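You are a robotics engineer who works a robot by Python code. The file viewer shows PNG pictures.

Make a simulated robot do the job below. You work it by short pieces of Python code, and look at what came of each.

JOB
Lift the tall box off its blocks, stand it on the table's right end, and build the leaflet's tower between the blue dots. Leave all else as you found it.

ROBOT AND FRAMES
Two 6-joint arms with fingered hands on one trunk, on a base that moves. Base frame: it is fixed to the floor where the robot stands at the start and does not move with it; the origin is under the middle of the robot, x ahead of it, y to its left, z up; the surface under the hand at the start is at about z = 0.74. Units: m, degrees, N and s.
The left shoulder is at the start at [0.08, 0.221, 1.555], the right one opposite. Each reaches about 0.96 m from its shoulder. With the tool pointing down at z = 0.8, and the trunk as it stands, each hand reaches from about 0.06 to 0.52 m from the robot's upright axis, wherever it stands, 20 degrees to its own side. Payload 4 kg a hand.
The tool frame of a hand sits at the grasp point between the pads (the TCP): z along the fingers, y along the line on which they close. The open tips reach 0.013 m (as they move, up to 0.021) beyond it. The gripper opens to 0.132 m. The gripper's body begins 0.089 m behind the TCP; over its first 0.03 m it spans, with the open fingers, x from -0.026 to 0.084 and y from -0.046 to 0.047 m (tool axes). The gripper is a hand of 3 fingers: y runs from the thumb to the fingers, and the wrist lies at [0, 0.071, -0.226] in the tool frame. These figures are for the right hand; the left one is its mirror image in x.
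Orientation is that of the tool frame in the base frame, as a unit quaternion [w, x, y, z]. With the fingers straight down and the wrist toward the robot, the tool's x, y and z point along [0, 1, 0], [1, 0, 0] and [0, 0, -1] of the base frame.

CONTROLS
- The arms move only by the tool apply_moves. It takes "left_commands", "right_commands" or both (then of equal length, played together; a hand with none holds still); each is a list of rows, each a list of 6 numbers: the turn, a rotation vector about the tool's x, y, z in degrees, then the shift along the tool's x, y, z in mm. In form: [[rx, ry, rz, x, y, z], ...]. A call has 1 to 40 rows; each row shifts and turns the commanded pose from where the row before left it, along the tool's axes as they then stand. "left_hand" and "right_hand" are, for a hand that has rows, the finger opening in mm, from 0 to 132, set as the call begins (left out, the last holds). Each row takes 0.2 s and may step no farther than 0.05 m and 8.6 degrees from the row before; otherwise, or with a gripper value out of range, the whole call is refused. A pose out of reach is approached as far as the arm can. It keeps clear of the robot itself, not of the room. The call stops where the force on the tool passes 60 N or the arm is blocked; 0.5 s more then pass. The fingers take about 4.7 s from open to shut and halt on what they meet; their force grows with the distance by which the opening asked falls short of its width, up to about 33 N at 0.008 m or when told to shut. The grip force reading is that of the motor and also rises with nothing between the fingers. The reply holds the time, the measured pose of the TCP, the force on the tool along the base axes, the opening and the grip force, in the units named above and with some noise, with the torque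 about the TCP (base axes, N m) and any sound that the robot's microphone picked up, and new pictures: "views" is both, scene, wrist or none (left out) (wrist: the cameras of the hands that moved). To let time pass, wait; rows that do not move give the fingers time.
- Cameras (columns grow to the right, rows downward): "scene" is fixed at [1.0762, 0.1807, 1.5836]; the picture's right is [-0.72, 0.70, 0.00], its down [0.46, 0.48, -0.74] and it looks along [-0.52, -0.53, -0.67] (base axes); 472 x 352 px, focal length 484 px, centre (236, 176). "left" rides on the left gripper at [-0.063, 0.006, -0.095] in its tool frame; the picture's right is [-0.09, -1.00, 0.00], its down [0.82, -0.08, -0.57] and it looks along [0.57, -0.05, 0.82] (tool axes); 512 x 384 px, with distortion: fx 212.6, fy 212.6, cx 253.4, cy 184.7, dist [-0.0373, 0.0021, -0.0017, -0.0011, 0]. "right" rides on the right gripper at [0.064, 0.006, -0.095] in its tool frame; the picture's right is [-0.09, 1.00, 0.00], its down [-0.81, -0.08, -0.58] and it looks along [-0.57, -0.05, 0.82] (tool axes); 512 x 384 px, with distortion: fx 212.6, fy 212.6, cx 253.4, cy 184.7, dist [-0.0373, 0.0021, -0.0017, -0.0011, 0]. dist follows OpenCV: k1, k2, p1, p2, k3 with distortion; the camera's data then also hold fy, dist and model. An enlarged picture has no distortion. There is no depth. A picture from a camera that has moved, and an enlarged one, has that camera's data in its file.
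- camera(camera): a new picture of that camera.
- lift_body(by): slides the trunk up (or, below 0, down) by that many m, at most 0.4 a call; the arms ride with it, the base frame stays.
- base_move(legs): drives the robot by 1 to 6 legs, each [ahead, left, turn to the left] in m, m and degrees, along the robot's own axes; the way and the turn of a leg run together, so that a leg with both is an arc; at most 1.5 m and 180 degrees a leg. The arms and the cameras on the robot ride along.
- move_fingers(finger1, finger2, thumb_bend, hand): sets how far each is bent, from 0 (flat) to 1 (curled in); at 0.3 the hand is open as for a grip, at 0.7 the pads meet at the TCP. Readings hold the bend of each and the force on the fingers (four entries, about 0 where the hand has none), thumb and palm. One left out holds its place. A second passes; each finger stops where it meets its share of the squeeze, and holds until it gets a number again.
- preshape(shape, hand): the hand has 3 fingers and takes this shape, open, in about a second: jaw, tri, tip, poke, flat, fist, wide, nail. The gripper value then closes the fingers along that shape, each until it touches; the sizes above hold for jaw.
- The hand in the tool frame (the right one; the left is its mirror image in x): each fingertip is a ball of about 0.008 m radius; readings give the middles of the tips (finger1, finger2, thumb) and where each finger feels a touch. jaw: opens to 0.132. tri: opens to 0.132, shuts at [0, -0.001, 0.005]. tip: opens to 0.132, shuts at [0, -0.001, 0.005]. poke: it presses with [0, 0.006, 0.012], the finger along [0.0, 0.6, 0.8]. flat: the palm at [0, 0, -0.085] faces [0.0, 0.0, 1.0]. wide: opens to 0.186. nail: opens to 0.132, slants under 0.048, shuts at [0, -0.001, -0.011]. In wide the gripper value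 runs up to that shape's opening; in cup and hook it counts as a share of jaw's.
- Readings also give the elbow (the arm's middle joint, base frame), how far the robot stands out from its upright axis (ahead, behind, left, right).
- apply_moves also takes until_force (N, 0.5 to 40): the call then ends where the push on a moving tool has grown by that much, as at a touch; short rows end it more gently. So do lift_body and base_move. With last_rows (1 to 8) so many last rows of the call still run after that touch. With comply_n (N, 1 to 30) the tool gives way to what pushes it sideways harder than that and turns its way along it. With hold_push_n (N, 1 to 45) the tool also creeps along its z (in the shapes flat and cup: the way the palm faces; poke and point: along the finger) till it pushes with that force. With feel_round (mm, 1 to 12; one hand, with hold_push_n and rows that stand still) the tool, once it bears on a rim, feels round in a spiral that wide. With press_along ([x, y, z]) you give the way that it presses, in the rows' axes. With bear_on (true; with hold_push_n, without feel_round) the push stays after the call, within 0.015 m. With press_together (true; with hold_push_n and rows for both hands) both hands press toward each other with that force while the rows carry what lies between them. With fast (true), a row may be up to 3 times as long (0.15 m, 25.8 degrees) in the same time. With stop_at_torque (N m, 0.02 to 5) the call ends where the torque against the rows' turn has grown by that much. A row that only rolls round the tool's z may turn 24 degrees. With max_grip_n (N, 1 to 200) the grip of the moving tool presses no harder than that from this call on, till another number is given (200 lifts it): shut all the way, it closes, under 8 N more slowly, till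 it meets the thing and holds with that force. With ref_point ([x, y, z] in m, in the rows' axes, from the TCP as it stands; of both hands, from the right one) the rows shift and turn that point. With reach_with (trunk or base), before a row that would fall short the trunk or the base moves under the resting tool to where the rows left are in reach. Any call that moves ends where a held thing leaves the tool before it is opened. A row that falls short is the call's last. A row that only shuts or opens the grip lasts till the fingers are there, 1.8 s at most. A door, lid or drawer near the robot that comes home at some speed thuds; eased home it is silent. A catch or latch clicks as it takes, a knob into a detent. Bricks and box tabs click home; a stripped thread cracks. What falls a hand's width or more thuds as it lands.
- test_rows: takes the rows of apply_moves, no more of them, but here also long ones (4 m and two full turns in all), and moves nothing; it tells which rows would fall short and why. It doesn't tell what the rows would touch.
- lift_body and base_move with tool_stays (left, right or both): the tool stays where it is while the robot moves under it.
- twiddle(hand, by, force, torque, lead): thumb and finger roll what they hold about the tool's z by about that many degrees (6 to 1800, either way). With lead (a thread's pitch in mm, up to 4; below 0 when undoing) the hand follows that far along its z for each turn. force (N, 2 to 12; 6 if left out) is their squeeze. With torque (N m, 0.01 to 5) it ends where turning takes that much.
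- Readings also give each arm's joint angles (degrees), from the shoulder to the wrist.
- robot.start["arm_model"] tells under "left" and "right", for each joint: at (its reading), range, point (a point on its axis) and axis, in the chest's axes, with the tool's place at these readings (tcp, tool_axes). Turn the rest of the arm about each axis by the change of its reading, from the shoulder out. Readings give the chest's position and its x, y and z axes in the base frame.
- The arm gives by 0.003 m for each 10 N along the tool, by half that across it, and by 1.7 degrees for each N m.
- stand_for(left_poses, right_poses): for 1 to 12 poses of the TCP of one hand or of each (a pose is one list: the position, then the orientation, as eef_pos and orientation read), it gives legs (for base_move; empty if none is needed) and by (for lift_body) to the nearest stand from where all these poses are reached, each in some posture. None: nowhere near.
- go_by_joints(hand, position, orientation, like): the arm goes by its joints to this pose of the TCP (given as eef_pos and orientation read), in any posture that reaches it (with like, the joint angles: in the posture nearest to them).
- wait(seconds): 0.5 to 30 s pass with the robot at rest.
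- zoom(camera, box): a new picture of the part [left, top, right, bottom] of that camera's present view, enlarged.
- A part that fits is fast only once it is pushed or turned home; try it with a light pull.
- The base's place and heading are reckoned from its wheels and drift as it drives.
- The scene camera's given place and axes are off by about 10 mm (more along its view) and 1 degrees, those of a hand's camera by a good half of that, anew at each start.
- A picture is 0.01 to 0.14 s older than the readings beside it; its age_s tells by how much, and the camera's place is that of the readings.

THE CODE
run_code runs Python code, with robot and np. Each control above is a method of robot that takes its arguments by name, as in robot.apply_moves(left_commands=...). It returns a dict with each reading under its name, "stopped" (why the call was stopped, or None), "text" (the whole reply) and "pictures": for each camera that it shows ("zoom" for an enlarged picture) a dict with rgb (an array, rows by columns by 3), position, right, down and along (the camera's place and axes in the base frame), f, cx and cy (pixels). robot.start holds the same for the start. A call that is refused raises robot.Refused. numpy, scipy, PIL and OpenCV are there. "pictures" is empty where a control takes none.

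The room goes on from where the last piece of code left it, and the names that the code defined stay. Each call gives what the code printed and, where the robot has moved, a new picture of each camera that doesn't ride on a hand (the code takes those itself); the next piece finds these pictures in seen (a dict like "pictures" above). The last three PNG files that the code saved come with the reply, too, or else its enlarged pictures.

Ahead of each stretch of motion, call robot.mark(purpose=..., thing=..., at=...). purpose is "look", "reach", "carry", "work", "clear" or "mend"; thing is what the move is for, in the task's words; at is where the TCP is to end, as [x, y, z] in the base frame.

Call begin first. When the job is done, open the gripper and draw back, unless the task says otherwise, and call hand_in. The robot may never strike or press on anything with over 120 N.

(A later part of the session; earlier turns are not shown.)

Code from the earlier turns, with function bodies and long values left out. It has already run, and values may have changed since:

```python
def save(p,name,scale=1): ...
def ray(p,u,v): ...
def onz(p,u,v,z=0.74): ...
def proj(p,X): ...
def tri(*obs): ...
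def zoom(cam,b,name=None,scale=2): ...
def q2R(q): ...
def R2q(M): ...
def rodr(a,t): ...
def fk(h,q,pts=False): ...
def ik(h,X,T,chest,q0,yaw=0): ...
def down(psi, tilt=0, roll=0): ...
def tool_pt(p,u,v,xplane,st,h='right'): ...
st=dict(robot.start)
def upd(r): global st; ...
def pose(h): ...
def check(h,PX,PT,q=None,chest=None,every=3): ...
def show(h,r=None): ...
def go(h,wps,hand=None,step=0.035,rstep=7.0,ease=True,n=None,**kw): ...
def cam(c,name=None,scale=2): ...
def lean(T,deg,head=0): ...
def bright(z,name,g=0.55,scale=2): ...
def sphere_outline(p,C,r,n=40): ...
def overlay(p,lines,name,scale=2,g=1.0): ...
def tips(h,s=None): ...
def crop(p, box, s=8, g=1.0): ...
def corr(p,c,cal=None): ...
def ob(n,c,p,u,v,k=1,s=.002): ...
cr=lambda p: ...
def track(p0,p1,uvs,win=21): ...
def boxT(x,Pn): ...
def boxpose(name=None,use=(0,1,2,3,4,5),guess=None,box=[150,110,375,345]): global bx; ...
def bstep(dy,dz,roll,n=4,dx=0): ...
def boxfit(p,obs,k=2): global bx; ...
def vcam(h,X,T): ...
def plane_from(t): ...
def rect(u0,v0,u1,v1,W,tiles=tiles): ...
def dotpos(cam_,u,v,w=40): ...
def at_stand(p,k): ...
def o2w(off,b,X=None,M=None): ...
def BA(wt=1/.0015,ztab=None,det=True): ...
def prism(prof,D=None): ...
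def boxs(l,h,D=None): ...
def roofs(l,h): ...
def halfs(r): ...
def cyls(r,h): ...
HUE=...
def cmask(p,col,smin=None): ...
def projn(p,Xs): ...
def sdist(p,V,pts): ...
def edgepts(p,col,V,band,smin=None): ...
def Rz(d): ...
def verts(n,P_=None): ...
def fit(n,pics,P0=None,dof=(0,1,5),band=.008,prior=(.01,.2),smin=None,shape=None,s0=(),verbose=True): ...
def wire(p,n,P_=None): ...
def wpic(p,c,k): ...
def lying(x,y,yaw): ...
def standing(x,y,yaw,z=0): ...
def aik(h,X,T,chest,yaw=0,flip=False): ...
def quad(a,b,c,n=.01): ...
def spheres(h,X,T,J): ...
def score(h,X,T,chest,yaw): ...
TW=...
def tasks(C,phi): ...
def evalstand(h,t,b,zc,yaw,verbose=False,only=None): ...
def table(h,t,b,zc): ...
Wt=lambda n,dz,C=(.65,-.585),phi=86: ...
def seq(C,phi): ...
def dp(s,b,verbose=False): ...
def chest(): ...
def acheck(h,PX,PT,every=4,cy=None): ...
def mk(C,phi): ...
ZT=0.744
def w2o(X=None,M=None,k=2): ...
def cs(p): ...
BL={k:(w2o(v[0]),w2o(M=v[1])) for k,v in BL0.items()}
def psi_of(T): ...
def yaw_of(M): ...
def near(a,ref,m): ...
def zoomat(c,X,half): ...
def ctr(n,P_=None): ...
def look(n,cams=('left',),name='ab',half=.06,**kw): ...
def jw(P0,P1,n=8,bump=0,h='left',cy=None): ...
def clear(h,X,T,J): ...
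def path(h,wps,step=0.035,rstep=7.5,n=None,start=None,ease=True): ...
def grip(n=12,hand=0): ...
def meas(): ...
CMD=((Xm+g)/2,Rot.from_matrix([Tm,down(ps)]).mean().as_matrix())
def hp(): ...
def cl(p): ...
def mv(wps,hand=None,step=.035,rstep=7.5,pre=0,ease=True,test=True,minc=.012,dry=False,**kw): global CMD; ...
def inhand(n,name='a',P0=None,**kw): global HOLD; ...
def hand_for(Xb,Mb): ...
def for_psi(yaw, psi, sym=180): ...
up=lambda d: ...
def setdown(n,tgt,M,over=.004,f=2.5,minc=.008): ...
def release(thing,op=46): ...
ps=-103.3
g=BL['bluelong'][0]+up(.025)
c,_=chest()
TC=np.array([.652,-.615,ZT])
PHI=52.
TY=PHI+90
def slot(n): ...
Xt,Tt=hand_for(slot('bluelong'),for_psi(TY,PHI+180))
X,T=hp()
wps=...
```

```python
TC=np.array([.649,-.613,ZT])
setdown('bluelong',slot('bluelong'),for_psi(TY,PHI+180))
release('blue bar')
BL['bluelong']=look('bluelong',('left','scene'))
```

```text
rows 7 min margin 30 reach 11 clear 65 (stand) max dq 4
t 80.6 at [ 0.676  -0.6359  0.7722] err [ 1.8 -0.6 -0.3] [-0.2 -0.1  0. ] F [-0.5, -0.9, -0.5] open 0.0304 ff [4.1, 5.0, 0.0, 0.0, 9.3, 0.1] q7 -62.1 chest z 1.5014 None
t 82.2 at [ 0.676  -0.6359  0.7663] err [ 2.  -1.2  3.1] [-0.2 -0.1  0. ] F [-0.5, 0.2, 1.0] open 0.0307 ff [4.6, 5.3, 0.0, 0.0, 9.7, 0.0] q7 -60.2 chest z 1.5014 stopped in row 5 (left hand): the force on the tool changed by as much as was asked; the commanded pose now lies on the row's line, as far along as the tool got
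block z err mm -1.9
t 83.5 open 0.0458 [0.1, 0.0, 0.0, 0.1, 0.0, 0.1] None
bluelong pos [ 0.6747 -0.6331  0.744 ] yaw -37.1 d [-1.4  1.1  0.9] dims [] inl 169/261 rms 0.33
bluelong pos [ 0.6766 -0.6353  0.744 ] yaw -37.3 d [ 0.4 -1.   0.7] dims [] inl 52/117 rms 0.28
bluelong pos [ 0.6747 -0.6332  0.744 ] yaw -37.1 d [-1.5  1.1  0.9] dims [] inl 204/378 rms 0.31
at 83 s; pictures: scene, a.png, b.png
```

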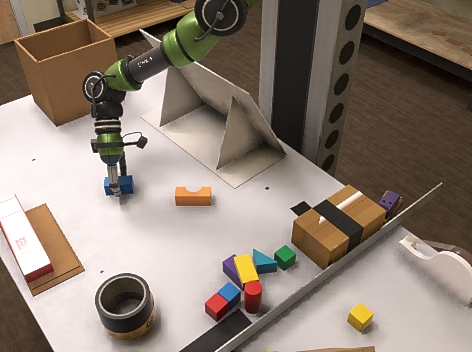

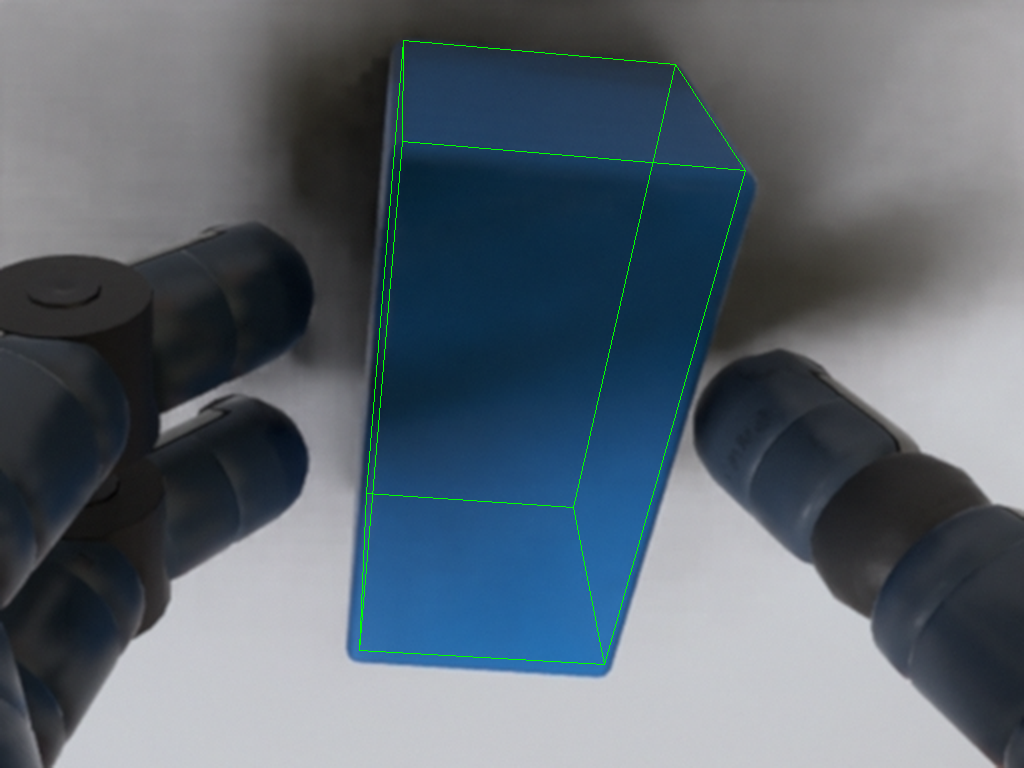

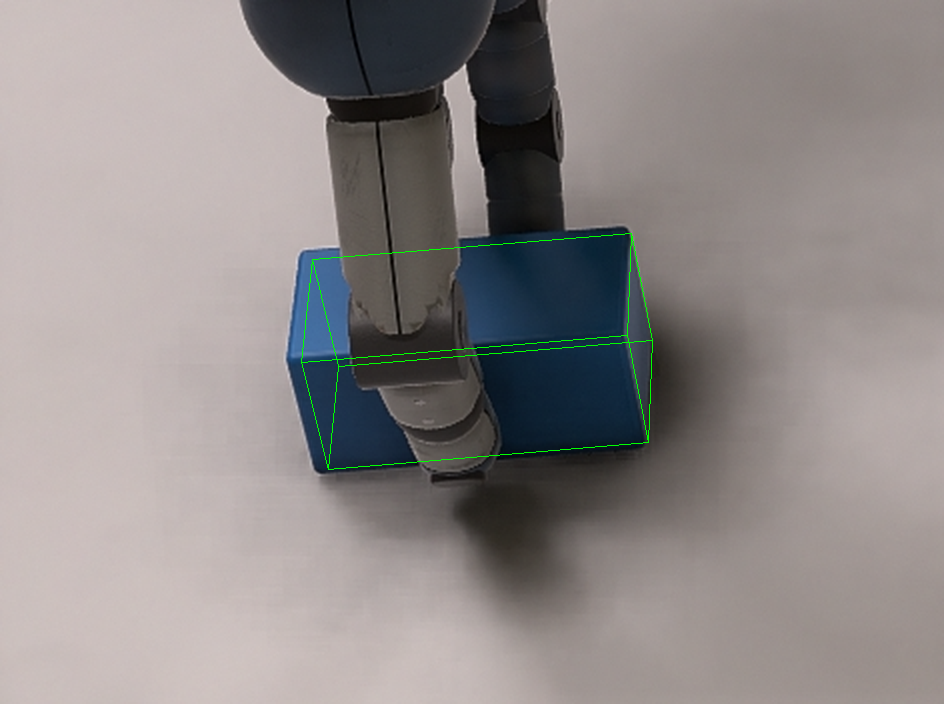

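```python
SO=np.array([-.0006,.0023,0])
for n in ('plank','purple','green','cyl','roof','yellow'):
    P_=look(n,('scene',),'');BL[n]=(P_[0]+SO,P_[1])
g=BL['plank'][0]+up(.0155);ps=near(yaw_of(BL['plank'][1])+90,-28,180);X,T=hp()
robot.mark(purpose='reach',thing='yellow plank',at=g.tolist())
mv([(X+up(.04),T,.02),([.68,-.45,.835],down(-75)),([.655,-.27,.835],down(-38)),(g+up(.03),down(ps),.03)],hand=54,step=.045)
look('plank',dof=(0,1,2,5));BL['plank']=look('plank')
look('purple',('left',),'b',dof=(0,1,2,5))
```

```text
plank pos [ 0.6457 -0.2215  0.7778] yaw 62.0 d [ 0.5 -0.7 -0.1] dims [] inl 94/147 rms 0.14
purple pos [ 0.6465 -0.2416  0.7439] yaw 85.8 d [-0.2 -0.2  0.7] dims [] inl 39/65 rms 0.09
green pos [ 0.5493 -0.1997  0.7439] yaw -4.3 d [ 0.3 -0.1  0.1] dims [] inl 72/146 rms 0.18
cyl pos [ 0.6768 -0.1717  0.7439] yaw 0.3 d [0.6 0.8 1.1] dims [] inl 94/137 rms 0.20
roof pos [ 0.5832 -0.2266  0.7609] yaw -80.2 d [ 0.2 -1.5  0.4] dims [] inl 95/153 rms 0.14
yellow pos [ 0.5524 -0.004   0.7439] yaw -2.9 d [0.2 0.1 0.5] dims [] inl 134/150 rms 0.15
rows 18 min margin -1 reach 7 clear 48 (stand) max dq 8
t 87.5 at [ 0.6457 -0.2188  0.8229] err [ 1.1  0.9 -0.7] [-0.3 -0.3 -0.1] F [0.3, 0.1, 0.3] open 0.0537 ff [0.1, 0.0, 0.1, 0.1, 0.1, 0.1] q7 -40.5 chest z 1.501 None
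plank pos [ 0.6453 -0.2201  0.7781] yaw 62.1 d [ 0.2 -0.9  0.3  0.2] dims [] inl 279/279 rms 0.16
plank pos [ 0.6453 -0.22    0.7778] yaw 62.1 d [ 0.2 -0.8  0.2] dims [] inl 279/279 rms 0.16
purple pos [ 0.6464 -0.2372  0.7447] yaw 86.0 d [0.5 2.1 0.8 0.2] dims [] inl 156/201 rms 0.21
at 88 s; pictures: scene, a.png, b.png
```

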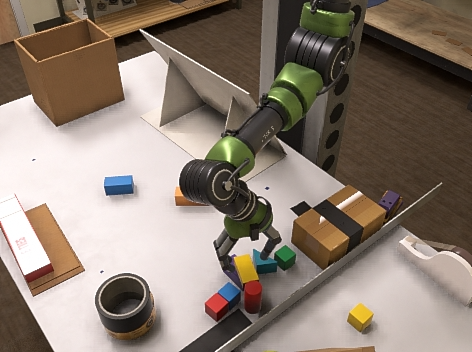

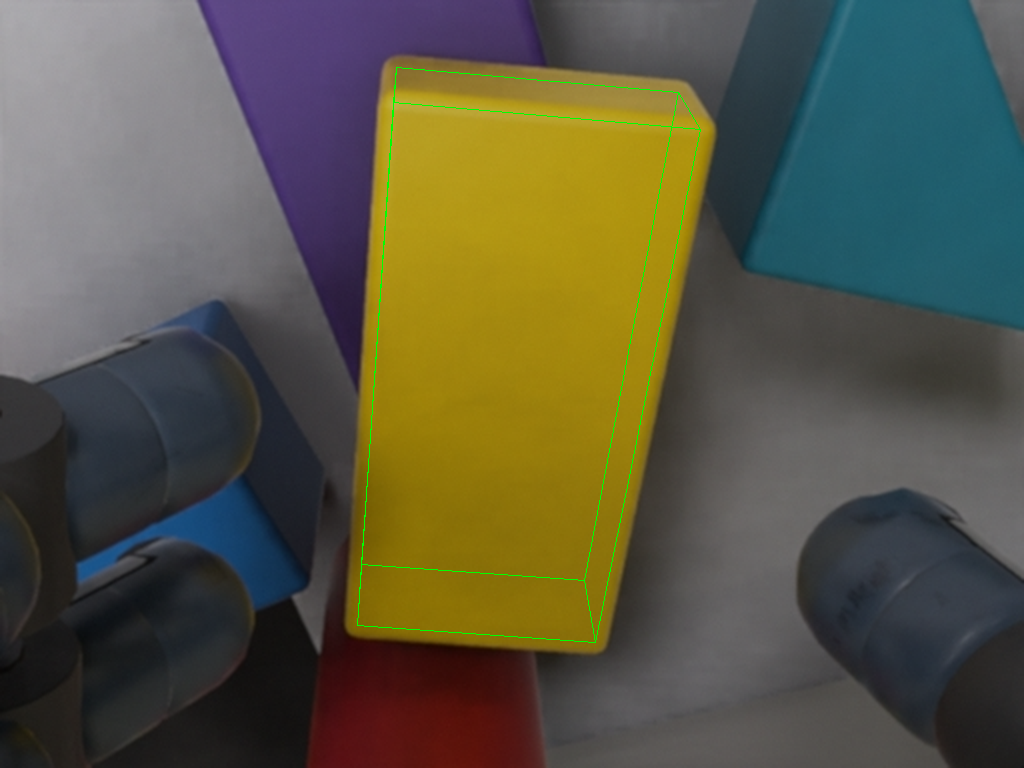

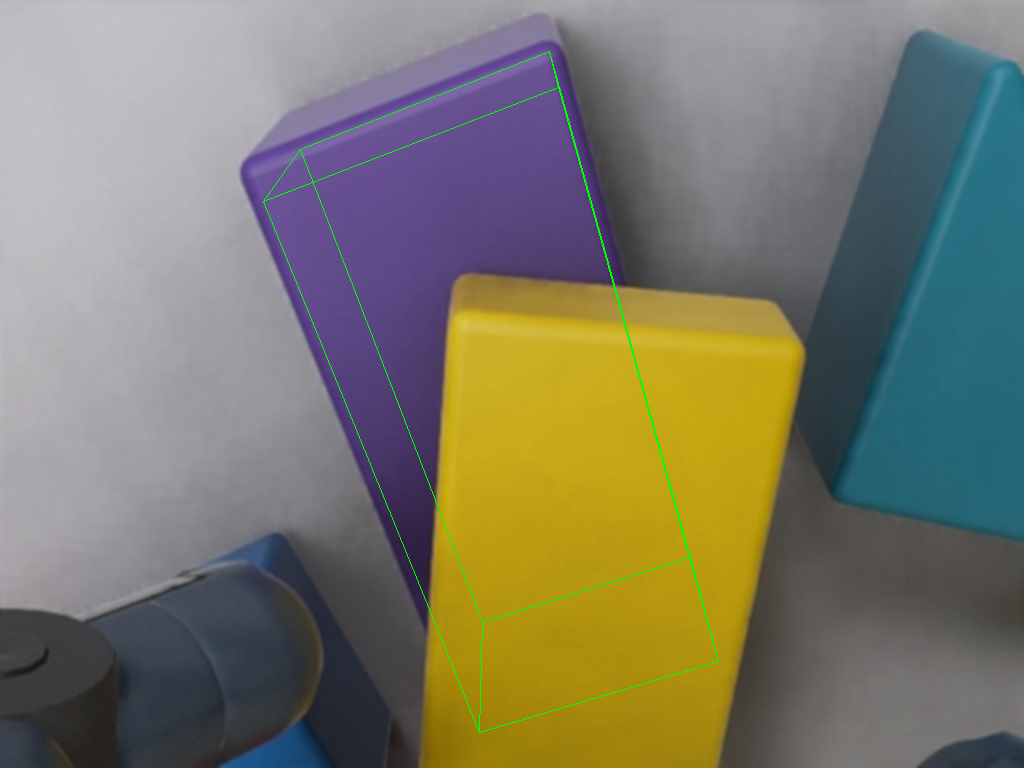

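```python
SBL={'bluelong':look('bluelong',('scene',),'')}
g=BL['plank'][0]+up(.016);ps=near(yaw_of(BL['plank'][1])+90,-28,180)
mv([(g,down(ps))],hand=45,step=.012)
grip(8)
inhand('plank',P0=BL['plank'])
tgt=np.array([.685,-.338,ZT]);Xt,Tt=hand_for(tgt,for_psi(62,-28));X,T=hp()
robot.mark(purpose='carry',thing='yellow plank',at=Xt.tolist())
mv([(X+up(.015),T,.01),([.672,-.30,.807],Tt),(Xt+up(.022),Tt),(Xt+up(.004),Tt,.01)],step=.025)
inhand('plank')
def touchdown(n,tgt,f=2.5):
    X,T=hp();Xt=X.copy();Xt[2]=tgt[2]-(T@HOLD[0])[2]
    mv([(Xt-up(.006),T)],step=.0015,ease=False,test=False,until_force=f)
    X,T=hp();BL[n]=(X+T@HOLD[0],T@HOLD[1]);print('block z err mm %.1f'%((BL[n][0][2]-tgt[2])*1000));BL[n]=(np.r_[BL[n][0][:2],tgt[2]],Rz(yaw_of(BL[n][1])))
touchdown('plank',tgt)
```

```text
bluelong pos [ 0.6754 -0.6347  0.744 ] yaw -38.0 d [ 0.7 -1.5 -0.8] dims [] inl 91/177 rms 0.20
rows 5 min margin 0 reach 88 clear 70 (rail) max dq 2
t 89.0 at [ 0.6453 -0.22    0.7938] err [ 0.4 -1.2 -0.6] [0.2 0.2 0.2] F [0.8, -0.2, 0.3] open 0.0438 ff [0.0, 0.1, 0.0, 0.0, 0.1, 0.0] q7 -37.2 chest z 1.501 None
t 90.2 open 0.0286 ff [3.6, 4.3, 0.0, 0.0, 7.9, 0.0] tips [[-0.0118, 0.0227, 0.0049], [0.0121, 0.0235, 0.0059], [-0.0005, -0.0235, 0.0041]] F [-0.7, -0.1, -0.1] None
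plank pos [ 0.645  -0.22    0.7781] yaw 62.4 d [-0.1  0.3  0.3 -1.5  1.2  0.2] dims [] inl 245/268 rms 0.16
 hold [-0.1 -0.3 15.7] tilt in world [-1.5  1.2  0. ]
rows 11 min margin 1 reach 42 clear 37 (rolls) max dq 6
t 92.8 at [ 0.6853 -0.3387  0.7635] err [ 0.7 -0.4 -0.3] [0.1 0.1 0.2] F [0.5, -0.3, -0.8] open 0.0287 ff [3.9, 4.9, 0.1, 0.0, 8.8, 0.0] q7 -18.1 chest z 1.501 None
plank pos [ 0.6854 -0.3378  0.7476] yaw 62.2 d [-0.   0.3 -0.3  0.5 -0.2  0.1] dims [] inl 242/267 rms 0.16
 hold [ 0.2 -0.5 16. ] tilt in world [ 0.5 -0.2  0. ]
t 94.7 at [ 0.6853 -0.3387  0.7588] err [-0.3  0.9  4.8] [0.  0.1 0.1] F [0.5, -0.4, 0.9] open 0.029 ff [4.4, 5.0, 0.0, 0.1, 9.3, 0.0] q7 -17.9 chest z 1.501 stopped in row 7 (left hand): the force on the tool changed by as much as was asked; the commanded pose now lies on the row's line, as far along as the tool got
block z err mm -1.2
at 95 s; pictures: scene, a.png
```

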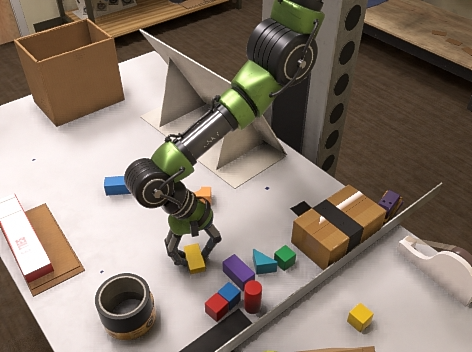

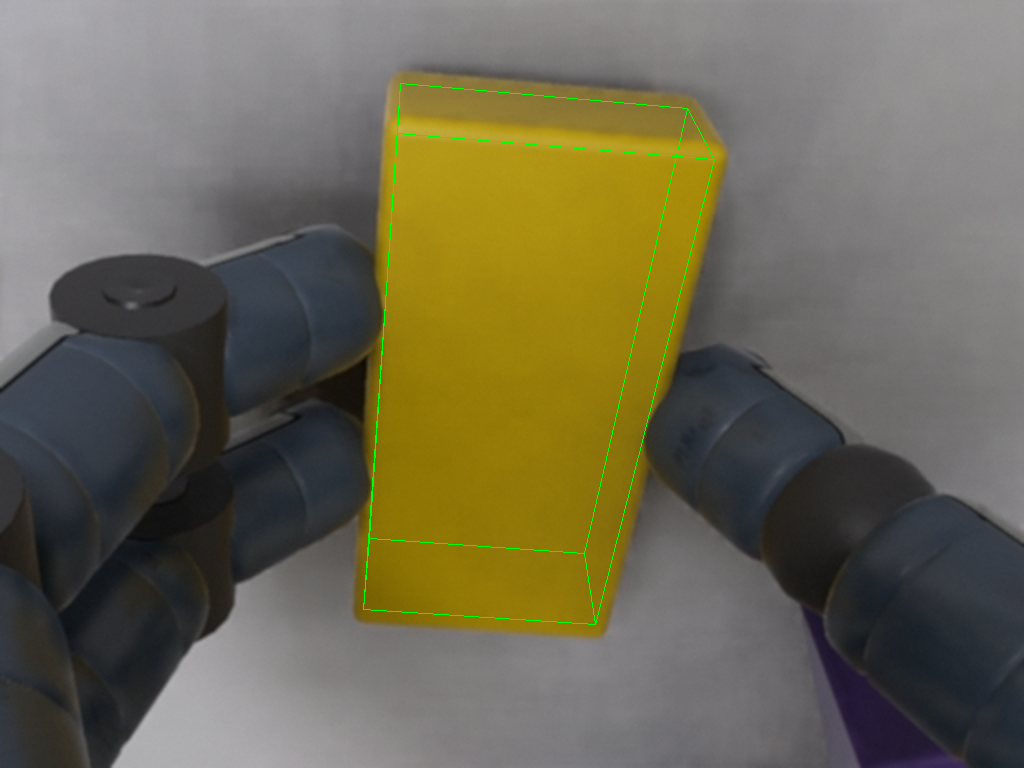

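```python
release('yellow plank',43)
P_=look('purple',('scene',),'');BL['purple']=(P_[0]+SO,P_[1])
def body(by):
    global CMD
    z0=st['chest position'][2];upd(robot.lift_body(by=by));X,T=meas();CMD=(CMD[0]+up(by),CMD[1]);print('body',st['chest position'][2]-z0,'err',((X-CMD[0])*1000).round(1),st['stopped'])
pg=lambda:BL['purple'][0]+BL['purple'][1]@[-.013,0,.027]
ps=near(yaw_of(BL['purple'][1])+90,-5,180)
robot.mark(purpose='reach',thing='purple bar',at=pg().tolist())
body(.028);X,T=hp()
mv([([.672,-.305,.802],down(-19)),(pg()+up(.031),down(ps))],hand=44,step=.025)
look('purple',dof=(0,1,2,5),smin=.22);BL['purple']=look('purple',smin=.22)
```

```text
t 95.8 open 0.0412 [0.1, 0.0, 0.0, 0.1, 0.0, 0.0] None
purple pos [ 0.6465 -0.2416  0.7439] yaw 85.8 d [ 0.7 -2.3 -0. ] dims [] inl 79/99 rms 0.15
body 0.028400000000000203 err [-0.3 -0.7 -0.4] None
rows 6 min margin 3 reach 39 clear 36 (rolls) max dq 4
t 98.8 at [ 0.645  -0.2522  0.8019] err [-0.8 -1.2  0.8] [-0.1  0.2 -0.2] F [-0.1, -0.3, -0.2] open 0.042 ff [0.0, 0.0, 0.0, 0.1, 0.0, 0.0] q7 -12.4 chest z 1.5294 None
purple pos [ 0.6467 -0.2391  0.7422] yaw 86.0 d [ 0.8  0.2 -1.8  0.2] dims [] inl 294/294 rms 0.18
purple pos [ 0.6469 -0.2396  0.7439] yaw 85.9 d [ 1.  -0.3  0.1] dims [] inl 250/294 rms 0.19
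at 99 s; pictures: scene, a.png
```

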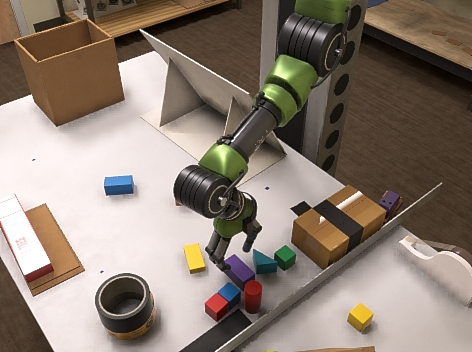

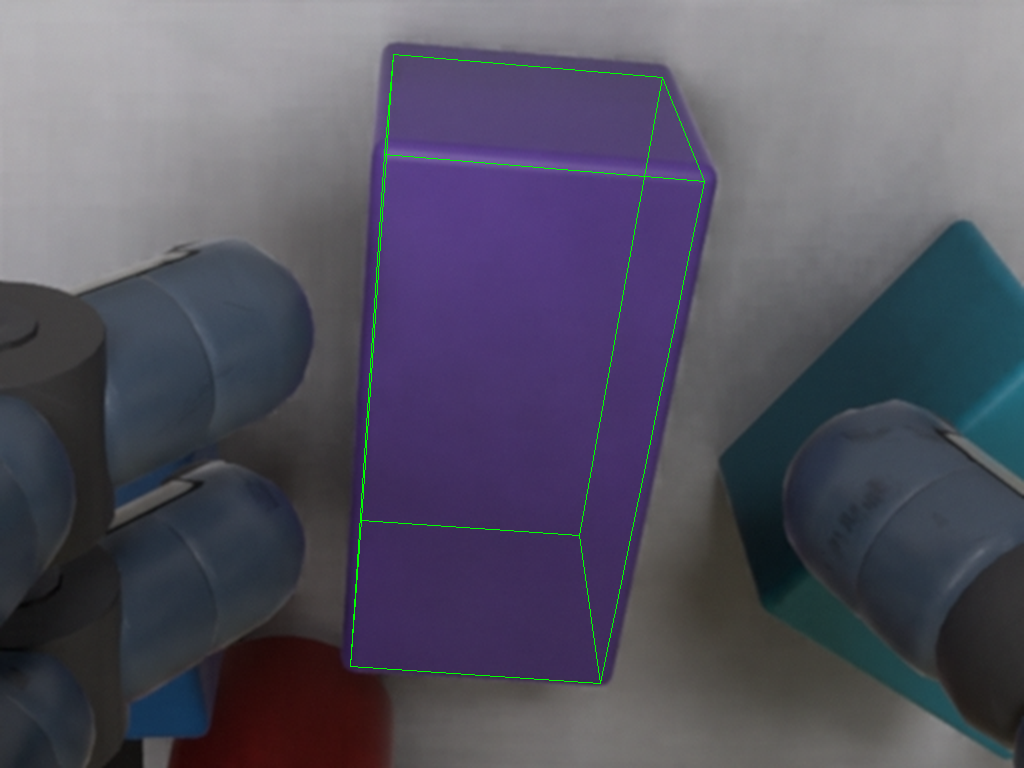

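```python
HUE['purple']=(266,24,.22)
ps=near(yaw_of(BL['purple'][1])+90,-5,180)
mv([(pg(),down(ps))],step=.012)
grip(10)
inhand('purple',P0=BL['purple'])
def set_tower(n,P_):
    global TC,TY
    TY=near(yaw_of(P_[1]),TY,90);TC=P_[0]-Rz(TY)@np.array(TW[n]);print('tower',TC,TY)
set_tower('bluelong',(SBL['bluelong'][0]+SO*.5,SBL['bluelong'][1]))
Xt,Tt=hand_for(slot('purple'),for_psi(TY,PHI));X,T=hp()
robot.mark(purpose='carry',thing='purple bar',at=Xt.tolist())
P1=(X+[0,-.004,.025],T)
wps=[(*P1,.012)]+jw(P1,(Xt+up(.045),Tt),bump=.03)
mv(wps,step=.04)
inhand('purple')
Pb=look('bluelong',('left',),'b',dof=(0,1,2,5));zoomat('scene',TC+up(.04),.1)
```

```text
rows 5 min margin 3 reach 44 clear 70 (rolls) max dq 3
t 100.3 at [ 0.646  -0.2525  0.7709] err [-0.8 -0.7  0.9] [0.  0.1 0.1] F [0.4, 0.2, 0.2] open 0.042 ff [0.0, 0.0, 0.0, 0.1, 0.0, 0.1] q7 -11.0 chest z 1.5294 None
t 101.6 open 0.0289 ff [5.4, 5.6, 0.1, 0.0, 10.9, 0.1] tips [[-0.0124, 0.0243, 0.0051], [0.0117, 0.0247, 0.0062], [0.0003, -0.0219, 0.0045]] F [-0.2, -0.1, -0.6] None
purple pos [ 0.6471 -0.2402  0.7429] yaw 85.4 d [ 0.2 -0.4 -1.  -0.8  0.  -0.5] dims [] inl 283/291 rms 0.25
 hold [12.4  0.2 28. ] tilt in world [-0.8  0.   0. ]
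tower [ 0.6479 -0.6123  0.744 ] 142.02739715961155
rows 14 min margin 4 reach 44 clear 38 (rolls) max dq 10
t 104.9 at [ 0.6303 -0.5998  0.8177] err [-0.8 -1.7  1.8] [-0.1  0.  -0.1] F [-0.1, 0.4, -1.0] open 0.0289 ff [5.4, 5.6, 0.0, 0.0, 10.9, 0.0] q7 76.0 chest z 1.5285 None
purple pos [ 0.6207 -0.5919  0.7899] yaw 142.0 d [ 0.2 -0.  -0.   0.2 -0.6  0. ] dims [] inl 276/294 rms 0.23
 hold [12.1  0.5 28. ] tilt in world [ 0.1 -0.6  0. ]
bluelong pos [ 0.6758 -0.6364  0.742 ] yaw -37.6 d [ 1.1 -3.2 -2.  -0.4] dims [] inl 268/350 rms 0.16
at 105 s; pictures: scene, a.png, b.png
```

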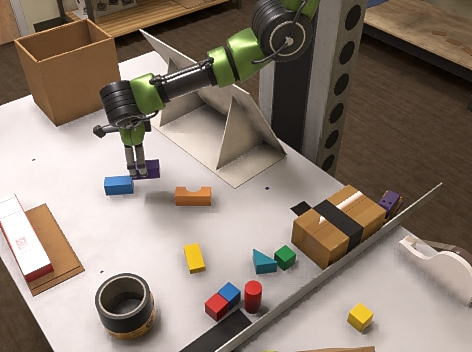

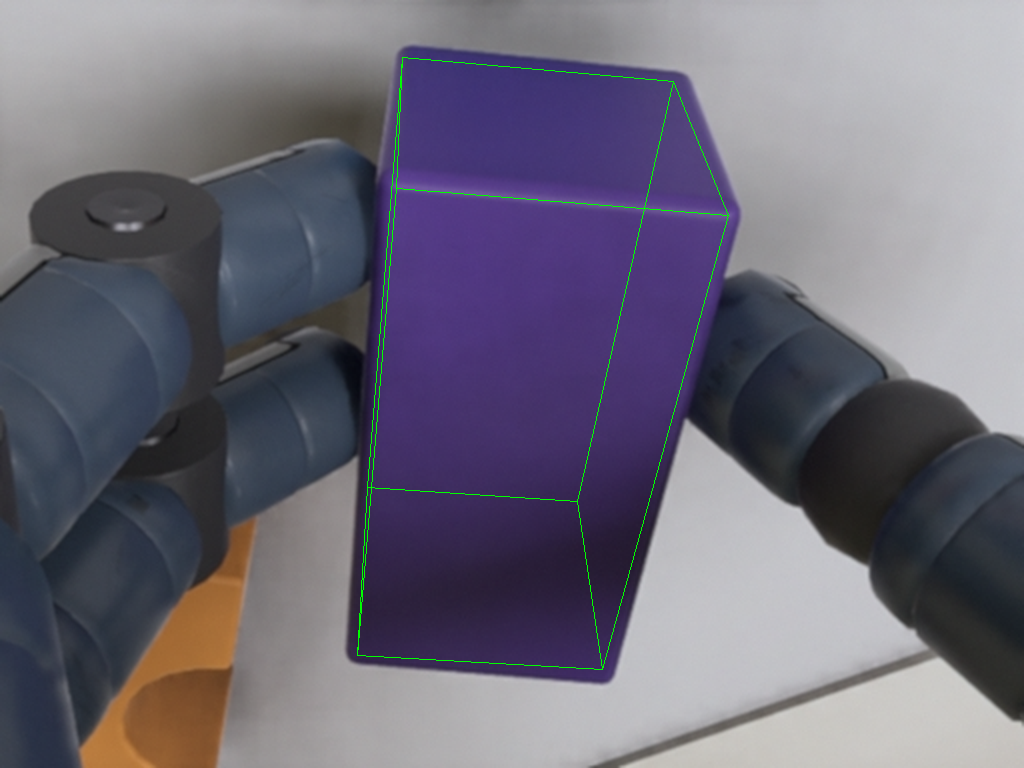

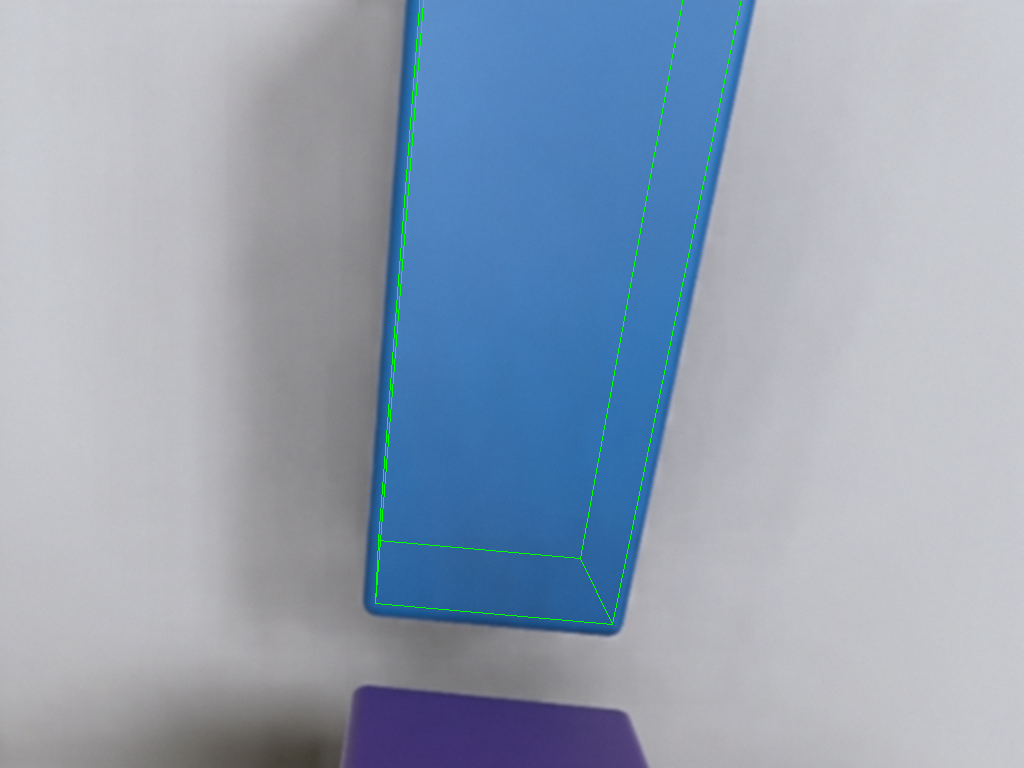

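```python
uvw=lambda d:(Rz(TY).T@np.array(d)*1000).round(1)
Ps=look('purple',('scene',),'')
print('scene: purple-blue',uvw(Ps[0]-SBL['bluelong'][0]),'hand:',uvw(BL['purple'][0]-Pb[0]))
Pb=(np.r_[Pb[0][:2],ZT],Pb[1]);BL['bluelong']=Pb;set_tower('bluelong',Pb)
setdown('purple',slot('purple')+Rz(TY)@[.0003,0,0],for_psi(TY,PHI))
cam('left','a');overlay(zoomat('scene',TC+up(.03),.1),[],'b')
```

```text
purple pos [ 0.6207 -0.5914  0.7899] yaw 142.8 d [-0.   0.4  0.8] dims [] inl 103/175 rms 0.19
scene: purple-blue [69.7 -0.4 45.9] hand: [70.8 -1.1 47.8]
tower [ 0.6485 -0.6153  0.744 ] 142.4400375188909
rows 7 min margin 32 reach 32 clear 65 (stand) max dq 3
t 106.6 at [ 0.6309 -0.6019  0.7758] err [ 0.8 -0.3 -0.4] [0.  0.1 0. ] F [-0.3, 0.6, -1.0] open 0.0276 ff [4.6, 5.0, 0.1, 0.1, 9.5, 0.0] q7 69.6 chest z 1.5285 None
t 108.2 at [ 0.6309 -0.6019  0.7714] err [ 0.4 -0.2  4.7] [ 0.   0.1 -0. ] F [0.4, 0.6, -0.4] open 0.0276 ff [5.0, 5.2, 0.1, 0.0, 10.0, 0.0] q7 68.8 chest z 1.5285 stopped in row 5 (left hand): the force on the tool changed by as much as was asked; the commanded pose now lies on the row's line, as far along as the tool got
block z err mm -0.3
at 108 s; pictures: scene, a.png, b.png
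```

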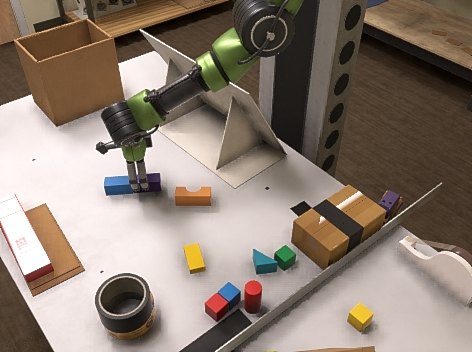

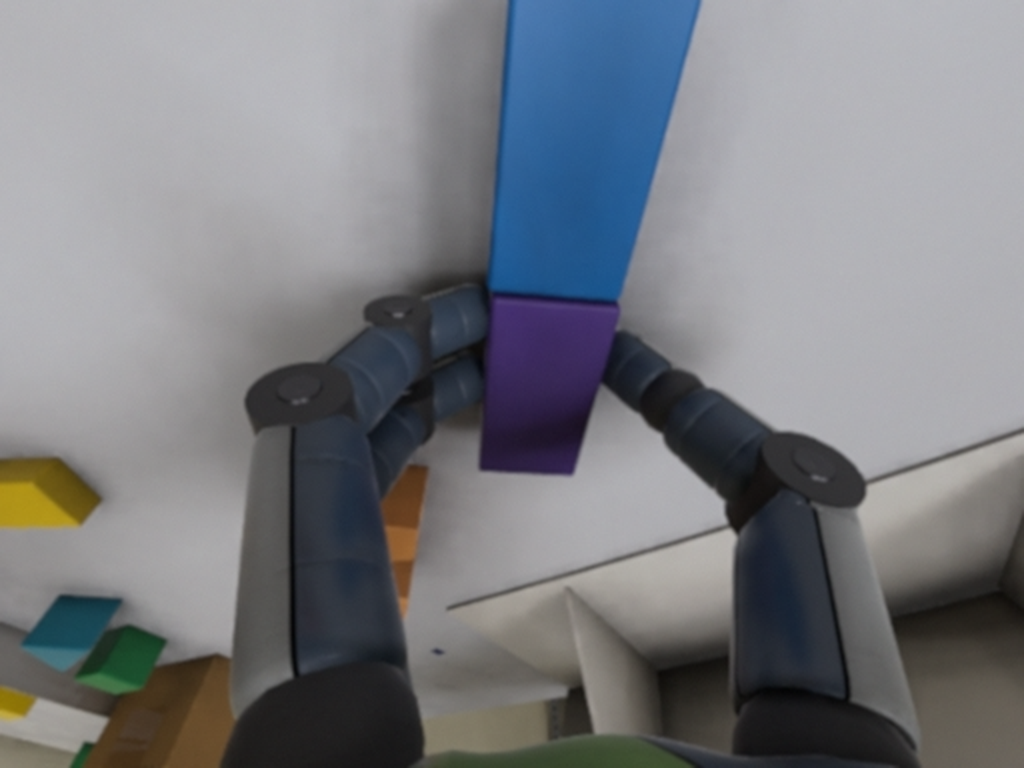

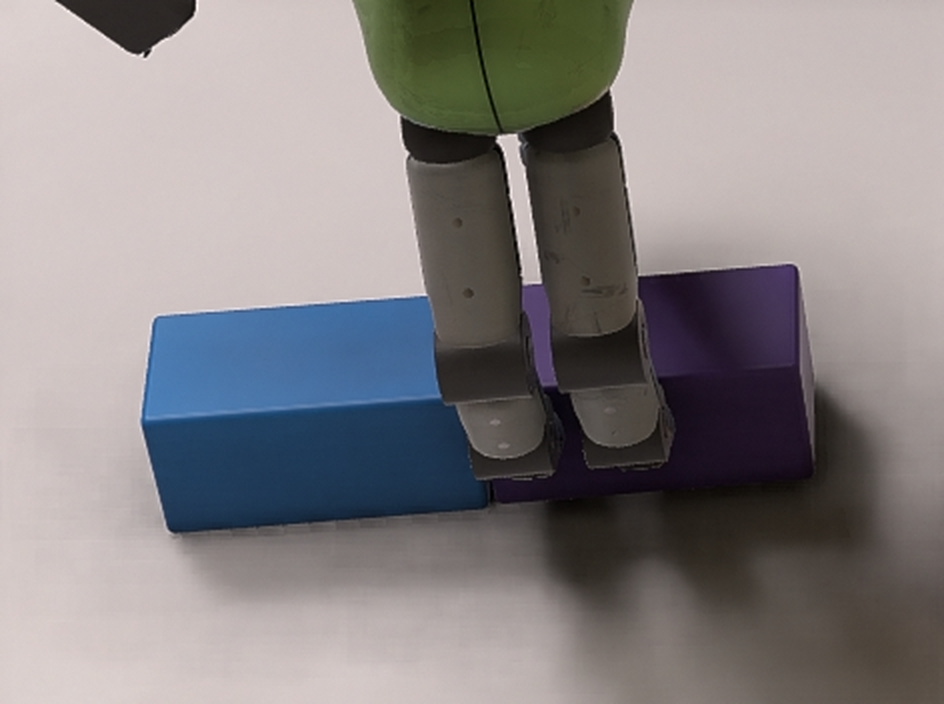

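```python
release('purple bar',44)
g=BL['green'][0]+up(.025);ps=near(yaw_of(BL['green'][1]),86,90);X,T=hp()
robot.mark(purpose='reach',thing='green cube',at=g.tolist())
mv([(X+up(.035),T,.018),([.61,-.48,.835],down(64)),([.56,-.26,.835],down(82)),(g+up(.04),down(ps),.03)],hand=54,step=.045)
look('green',dof=(0,1,2,5));BL['green']=look('green')
for n in ('bluelong','purple'): SBL[n]=look(n,('scene',),'b')
print(uvw(SBL['purple'][0]-SBL['bluelong'][0]))
```

```text
t 109.4 open 0.0431 [0.0, 0.0, 0.0, 0.0, 0.1, 0.1] None
rows 15 min margin 11 reach 29 clear 25 (parcel) max dq 12
t 112.9 at [ 0.5491 -0.1966  0.8076] err [ 0.8  1.6 -2.6] [-0.3 -0.1 -0. ] F [0.6, 0.7, -0.3] open 0.0534 ff [0.1, 0.0, 0.0, 0.0, 0.1, 0.0] q7 48.4 chest z 1.5291 None
green pos [ 0.5484 -0.2004  0.7428] yaw -4.3 d [-0.4 -3.  -1.1  0. ] dims [] inl 138/174 rms 0.20
green pos [ 0.5491 -0.2002  0.7439] yaw -4.0 d [ 0.4 -2.8  0.3] dims [] inl 136/172 rms 0.24
bluelong pos [ 0.6757 -0.6349  0.744 ] yaw -37.9 d [-0.1  1.5 -0.3] dims [] inl 100/173 rms 0.22
purple pos [ 0.6218 -0.5948  0.744 ] yaw 142.5 d [ 0.9 -0.7  0. ] dims [] inl 139/179 rms 0.21
[67.2  1.1  0. ]
at 113 s; pictures: scene, a.png, b.png
```

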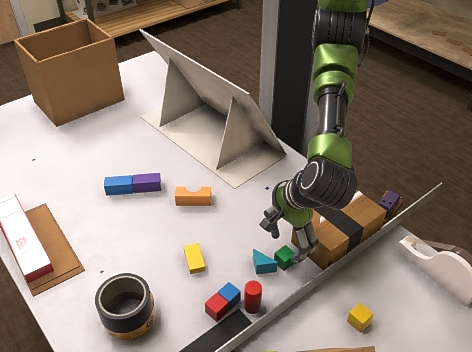

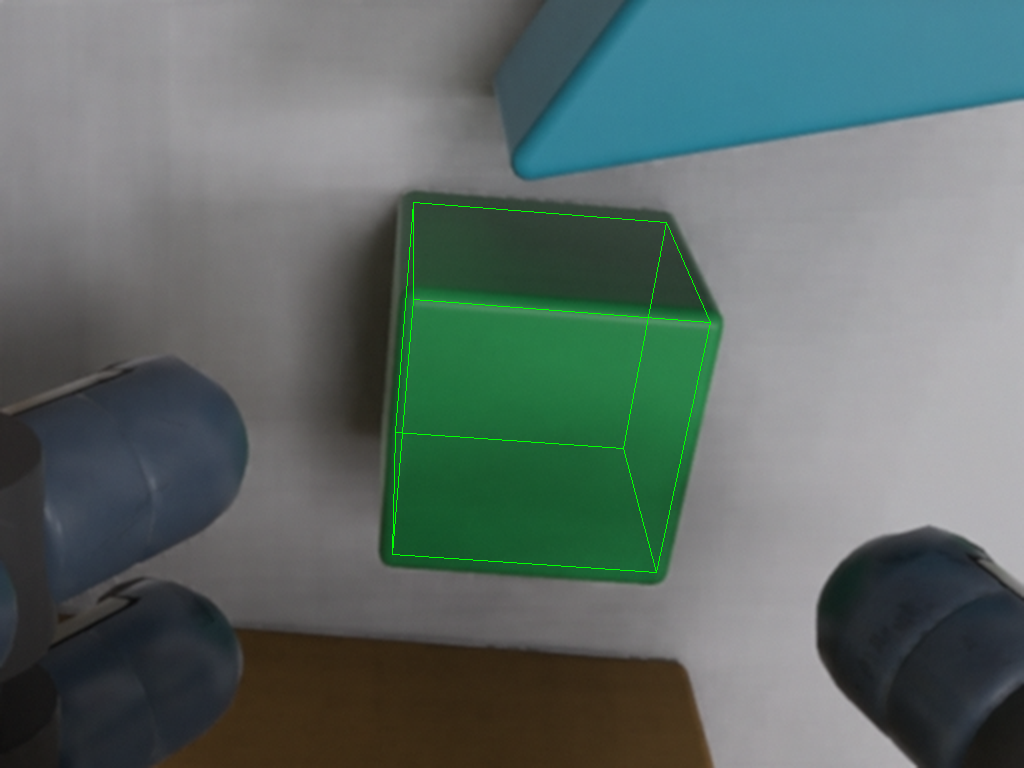

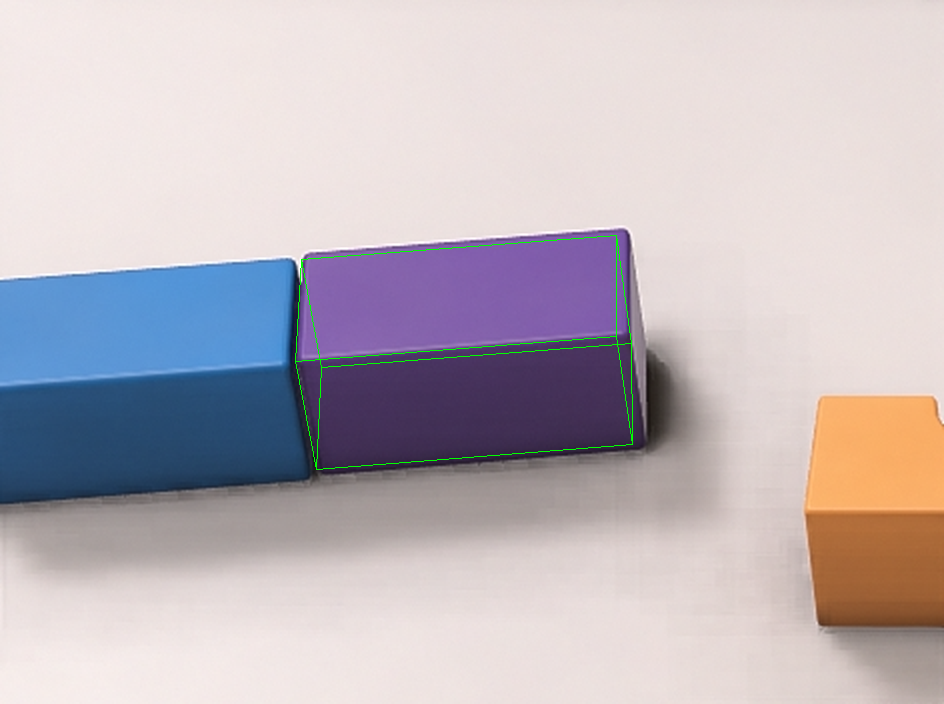

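```python
HUE['green']=(138,32,.2)
g=BL['green'][0]+[-.0004,0,.0245];ps=near(yaw_of(BL['green'][1]),86,90)
mv([(g,down(ps))],hand=45,step=.013,minc=.004)
grip(8)
inhand('green',P0=BL['green'])
Xt,Tt=hand_for(slot('green'),for_psi(TY,PHI,90));X,T=hp()
robot.mark(purpose='carry',thing='green cube',at=Xt.tolist())
mv([(X+up(.035),T,.014),([.565,-.28,.83],down(78)),([.61,-.53,.835],down(57)),(Xt+up(.022),Tt,.025)],step=.04,minc=.004)
inhand('green')
Pp=look('purple',('left',),'b',dof=(0,1,2,5),band=.004);Pb=look('bluelong',('left',),'c',dof=(0,1,2,5),band=.004);Ps=look('green',('scene',),'')
```

```text
rows 6 min margin 12 reach 104 clear 24 (parcel) max dq 2
t 114.4 at [ 0.5487 -0.2002  0.7684] err [0.1 0.1 1. ] [0.1 0.  0.1] F [-0.1, 0.0, 0.0] open 0.0443 ff [0.1, 0.1, 0.0, 0.0, 0.0, 0.0] q7 46.0 chest z 1.5291 None
t 115.7 open 0.0299 ff [4.1, 4.0, 0.0, 0.0, 8.0, 0.0] tips [[-0.0121, 0.023, 0.0052], [0.0112, 0.0234, 0.0056], [-0.0003, -0.0233, 0.0045]] F [0.1, 0.1, 0.0] None
green pos [ 0.5495 -0.2006  0.7426] yaw -4.0 d [ 0.4 -0.7 -1.3  0.8 -0.1 -0. ] dims [] inl 192/214 rms 0.18
 hold [-0.8 -0.4 25.8] tilt in world [ 0.8 -0.1  0. ]
rows 16 min margin 11 reach 78 clear 24 (parcel) max dq 8
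t 119.3 at [ 0.6222 -0.5954  0.8249] err [-2.2 -0.7 -1.5] [ 0.2 -0.   0.1] F [-0.8, 0.9, -0.5] open 0.0295 ff [3.9, 4.0, 0.0, 0.0, 8.0, 0.1] q7 76.9 chest z 1.5289 None
green pos [ 0.6225 -0.5963  0.7989] yaw -37.8 d [-0.   0.1 -0.2  0.3 -0.2 -0.3] dims [] inl 201/218 rms 0.16
 hold [-0.8 -0.2 26. ] tilt in world [ 0.4 -0.2  0. ]
purple pos [ 0.6213 -0.5949  0.7435] yaw 142.7 d [ 0.4 -0.7 -0.5  0.3] dims [] inl 89/114 rms 0.13
bluelong pos [ 0.677  -0.6359  0.7434] yaw -37.7 d [ 1.2  0.4 -0.6 -0.1] dims [] inl 232/296 rms 0.14
green pos [ 0.6209 -0.5965  0.7989] yaw -36.5 d [-1.6 -0.2  1.4] dims [] inl 37/75 rms 0.17
at 119 s; pictures: scene, a.png, b.png, c.png
```

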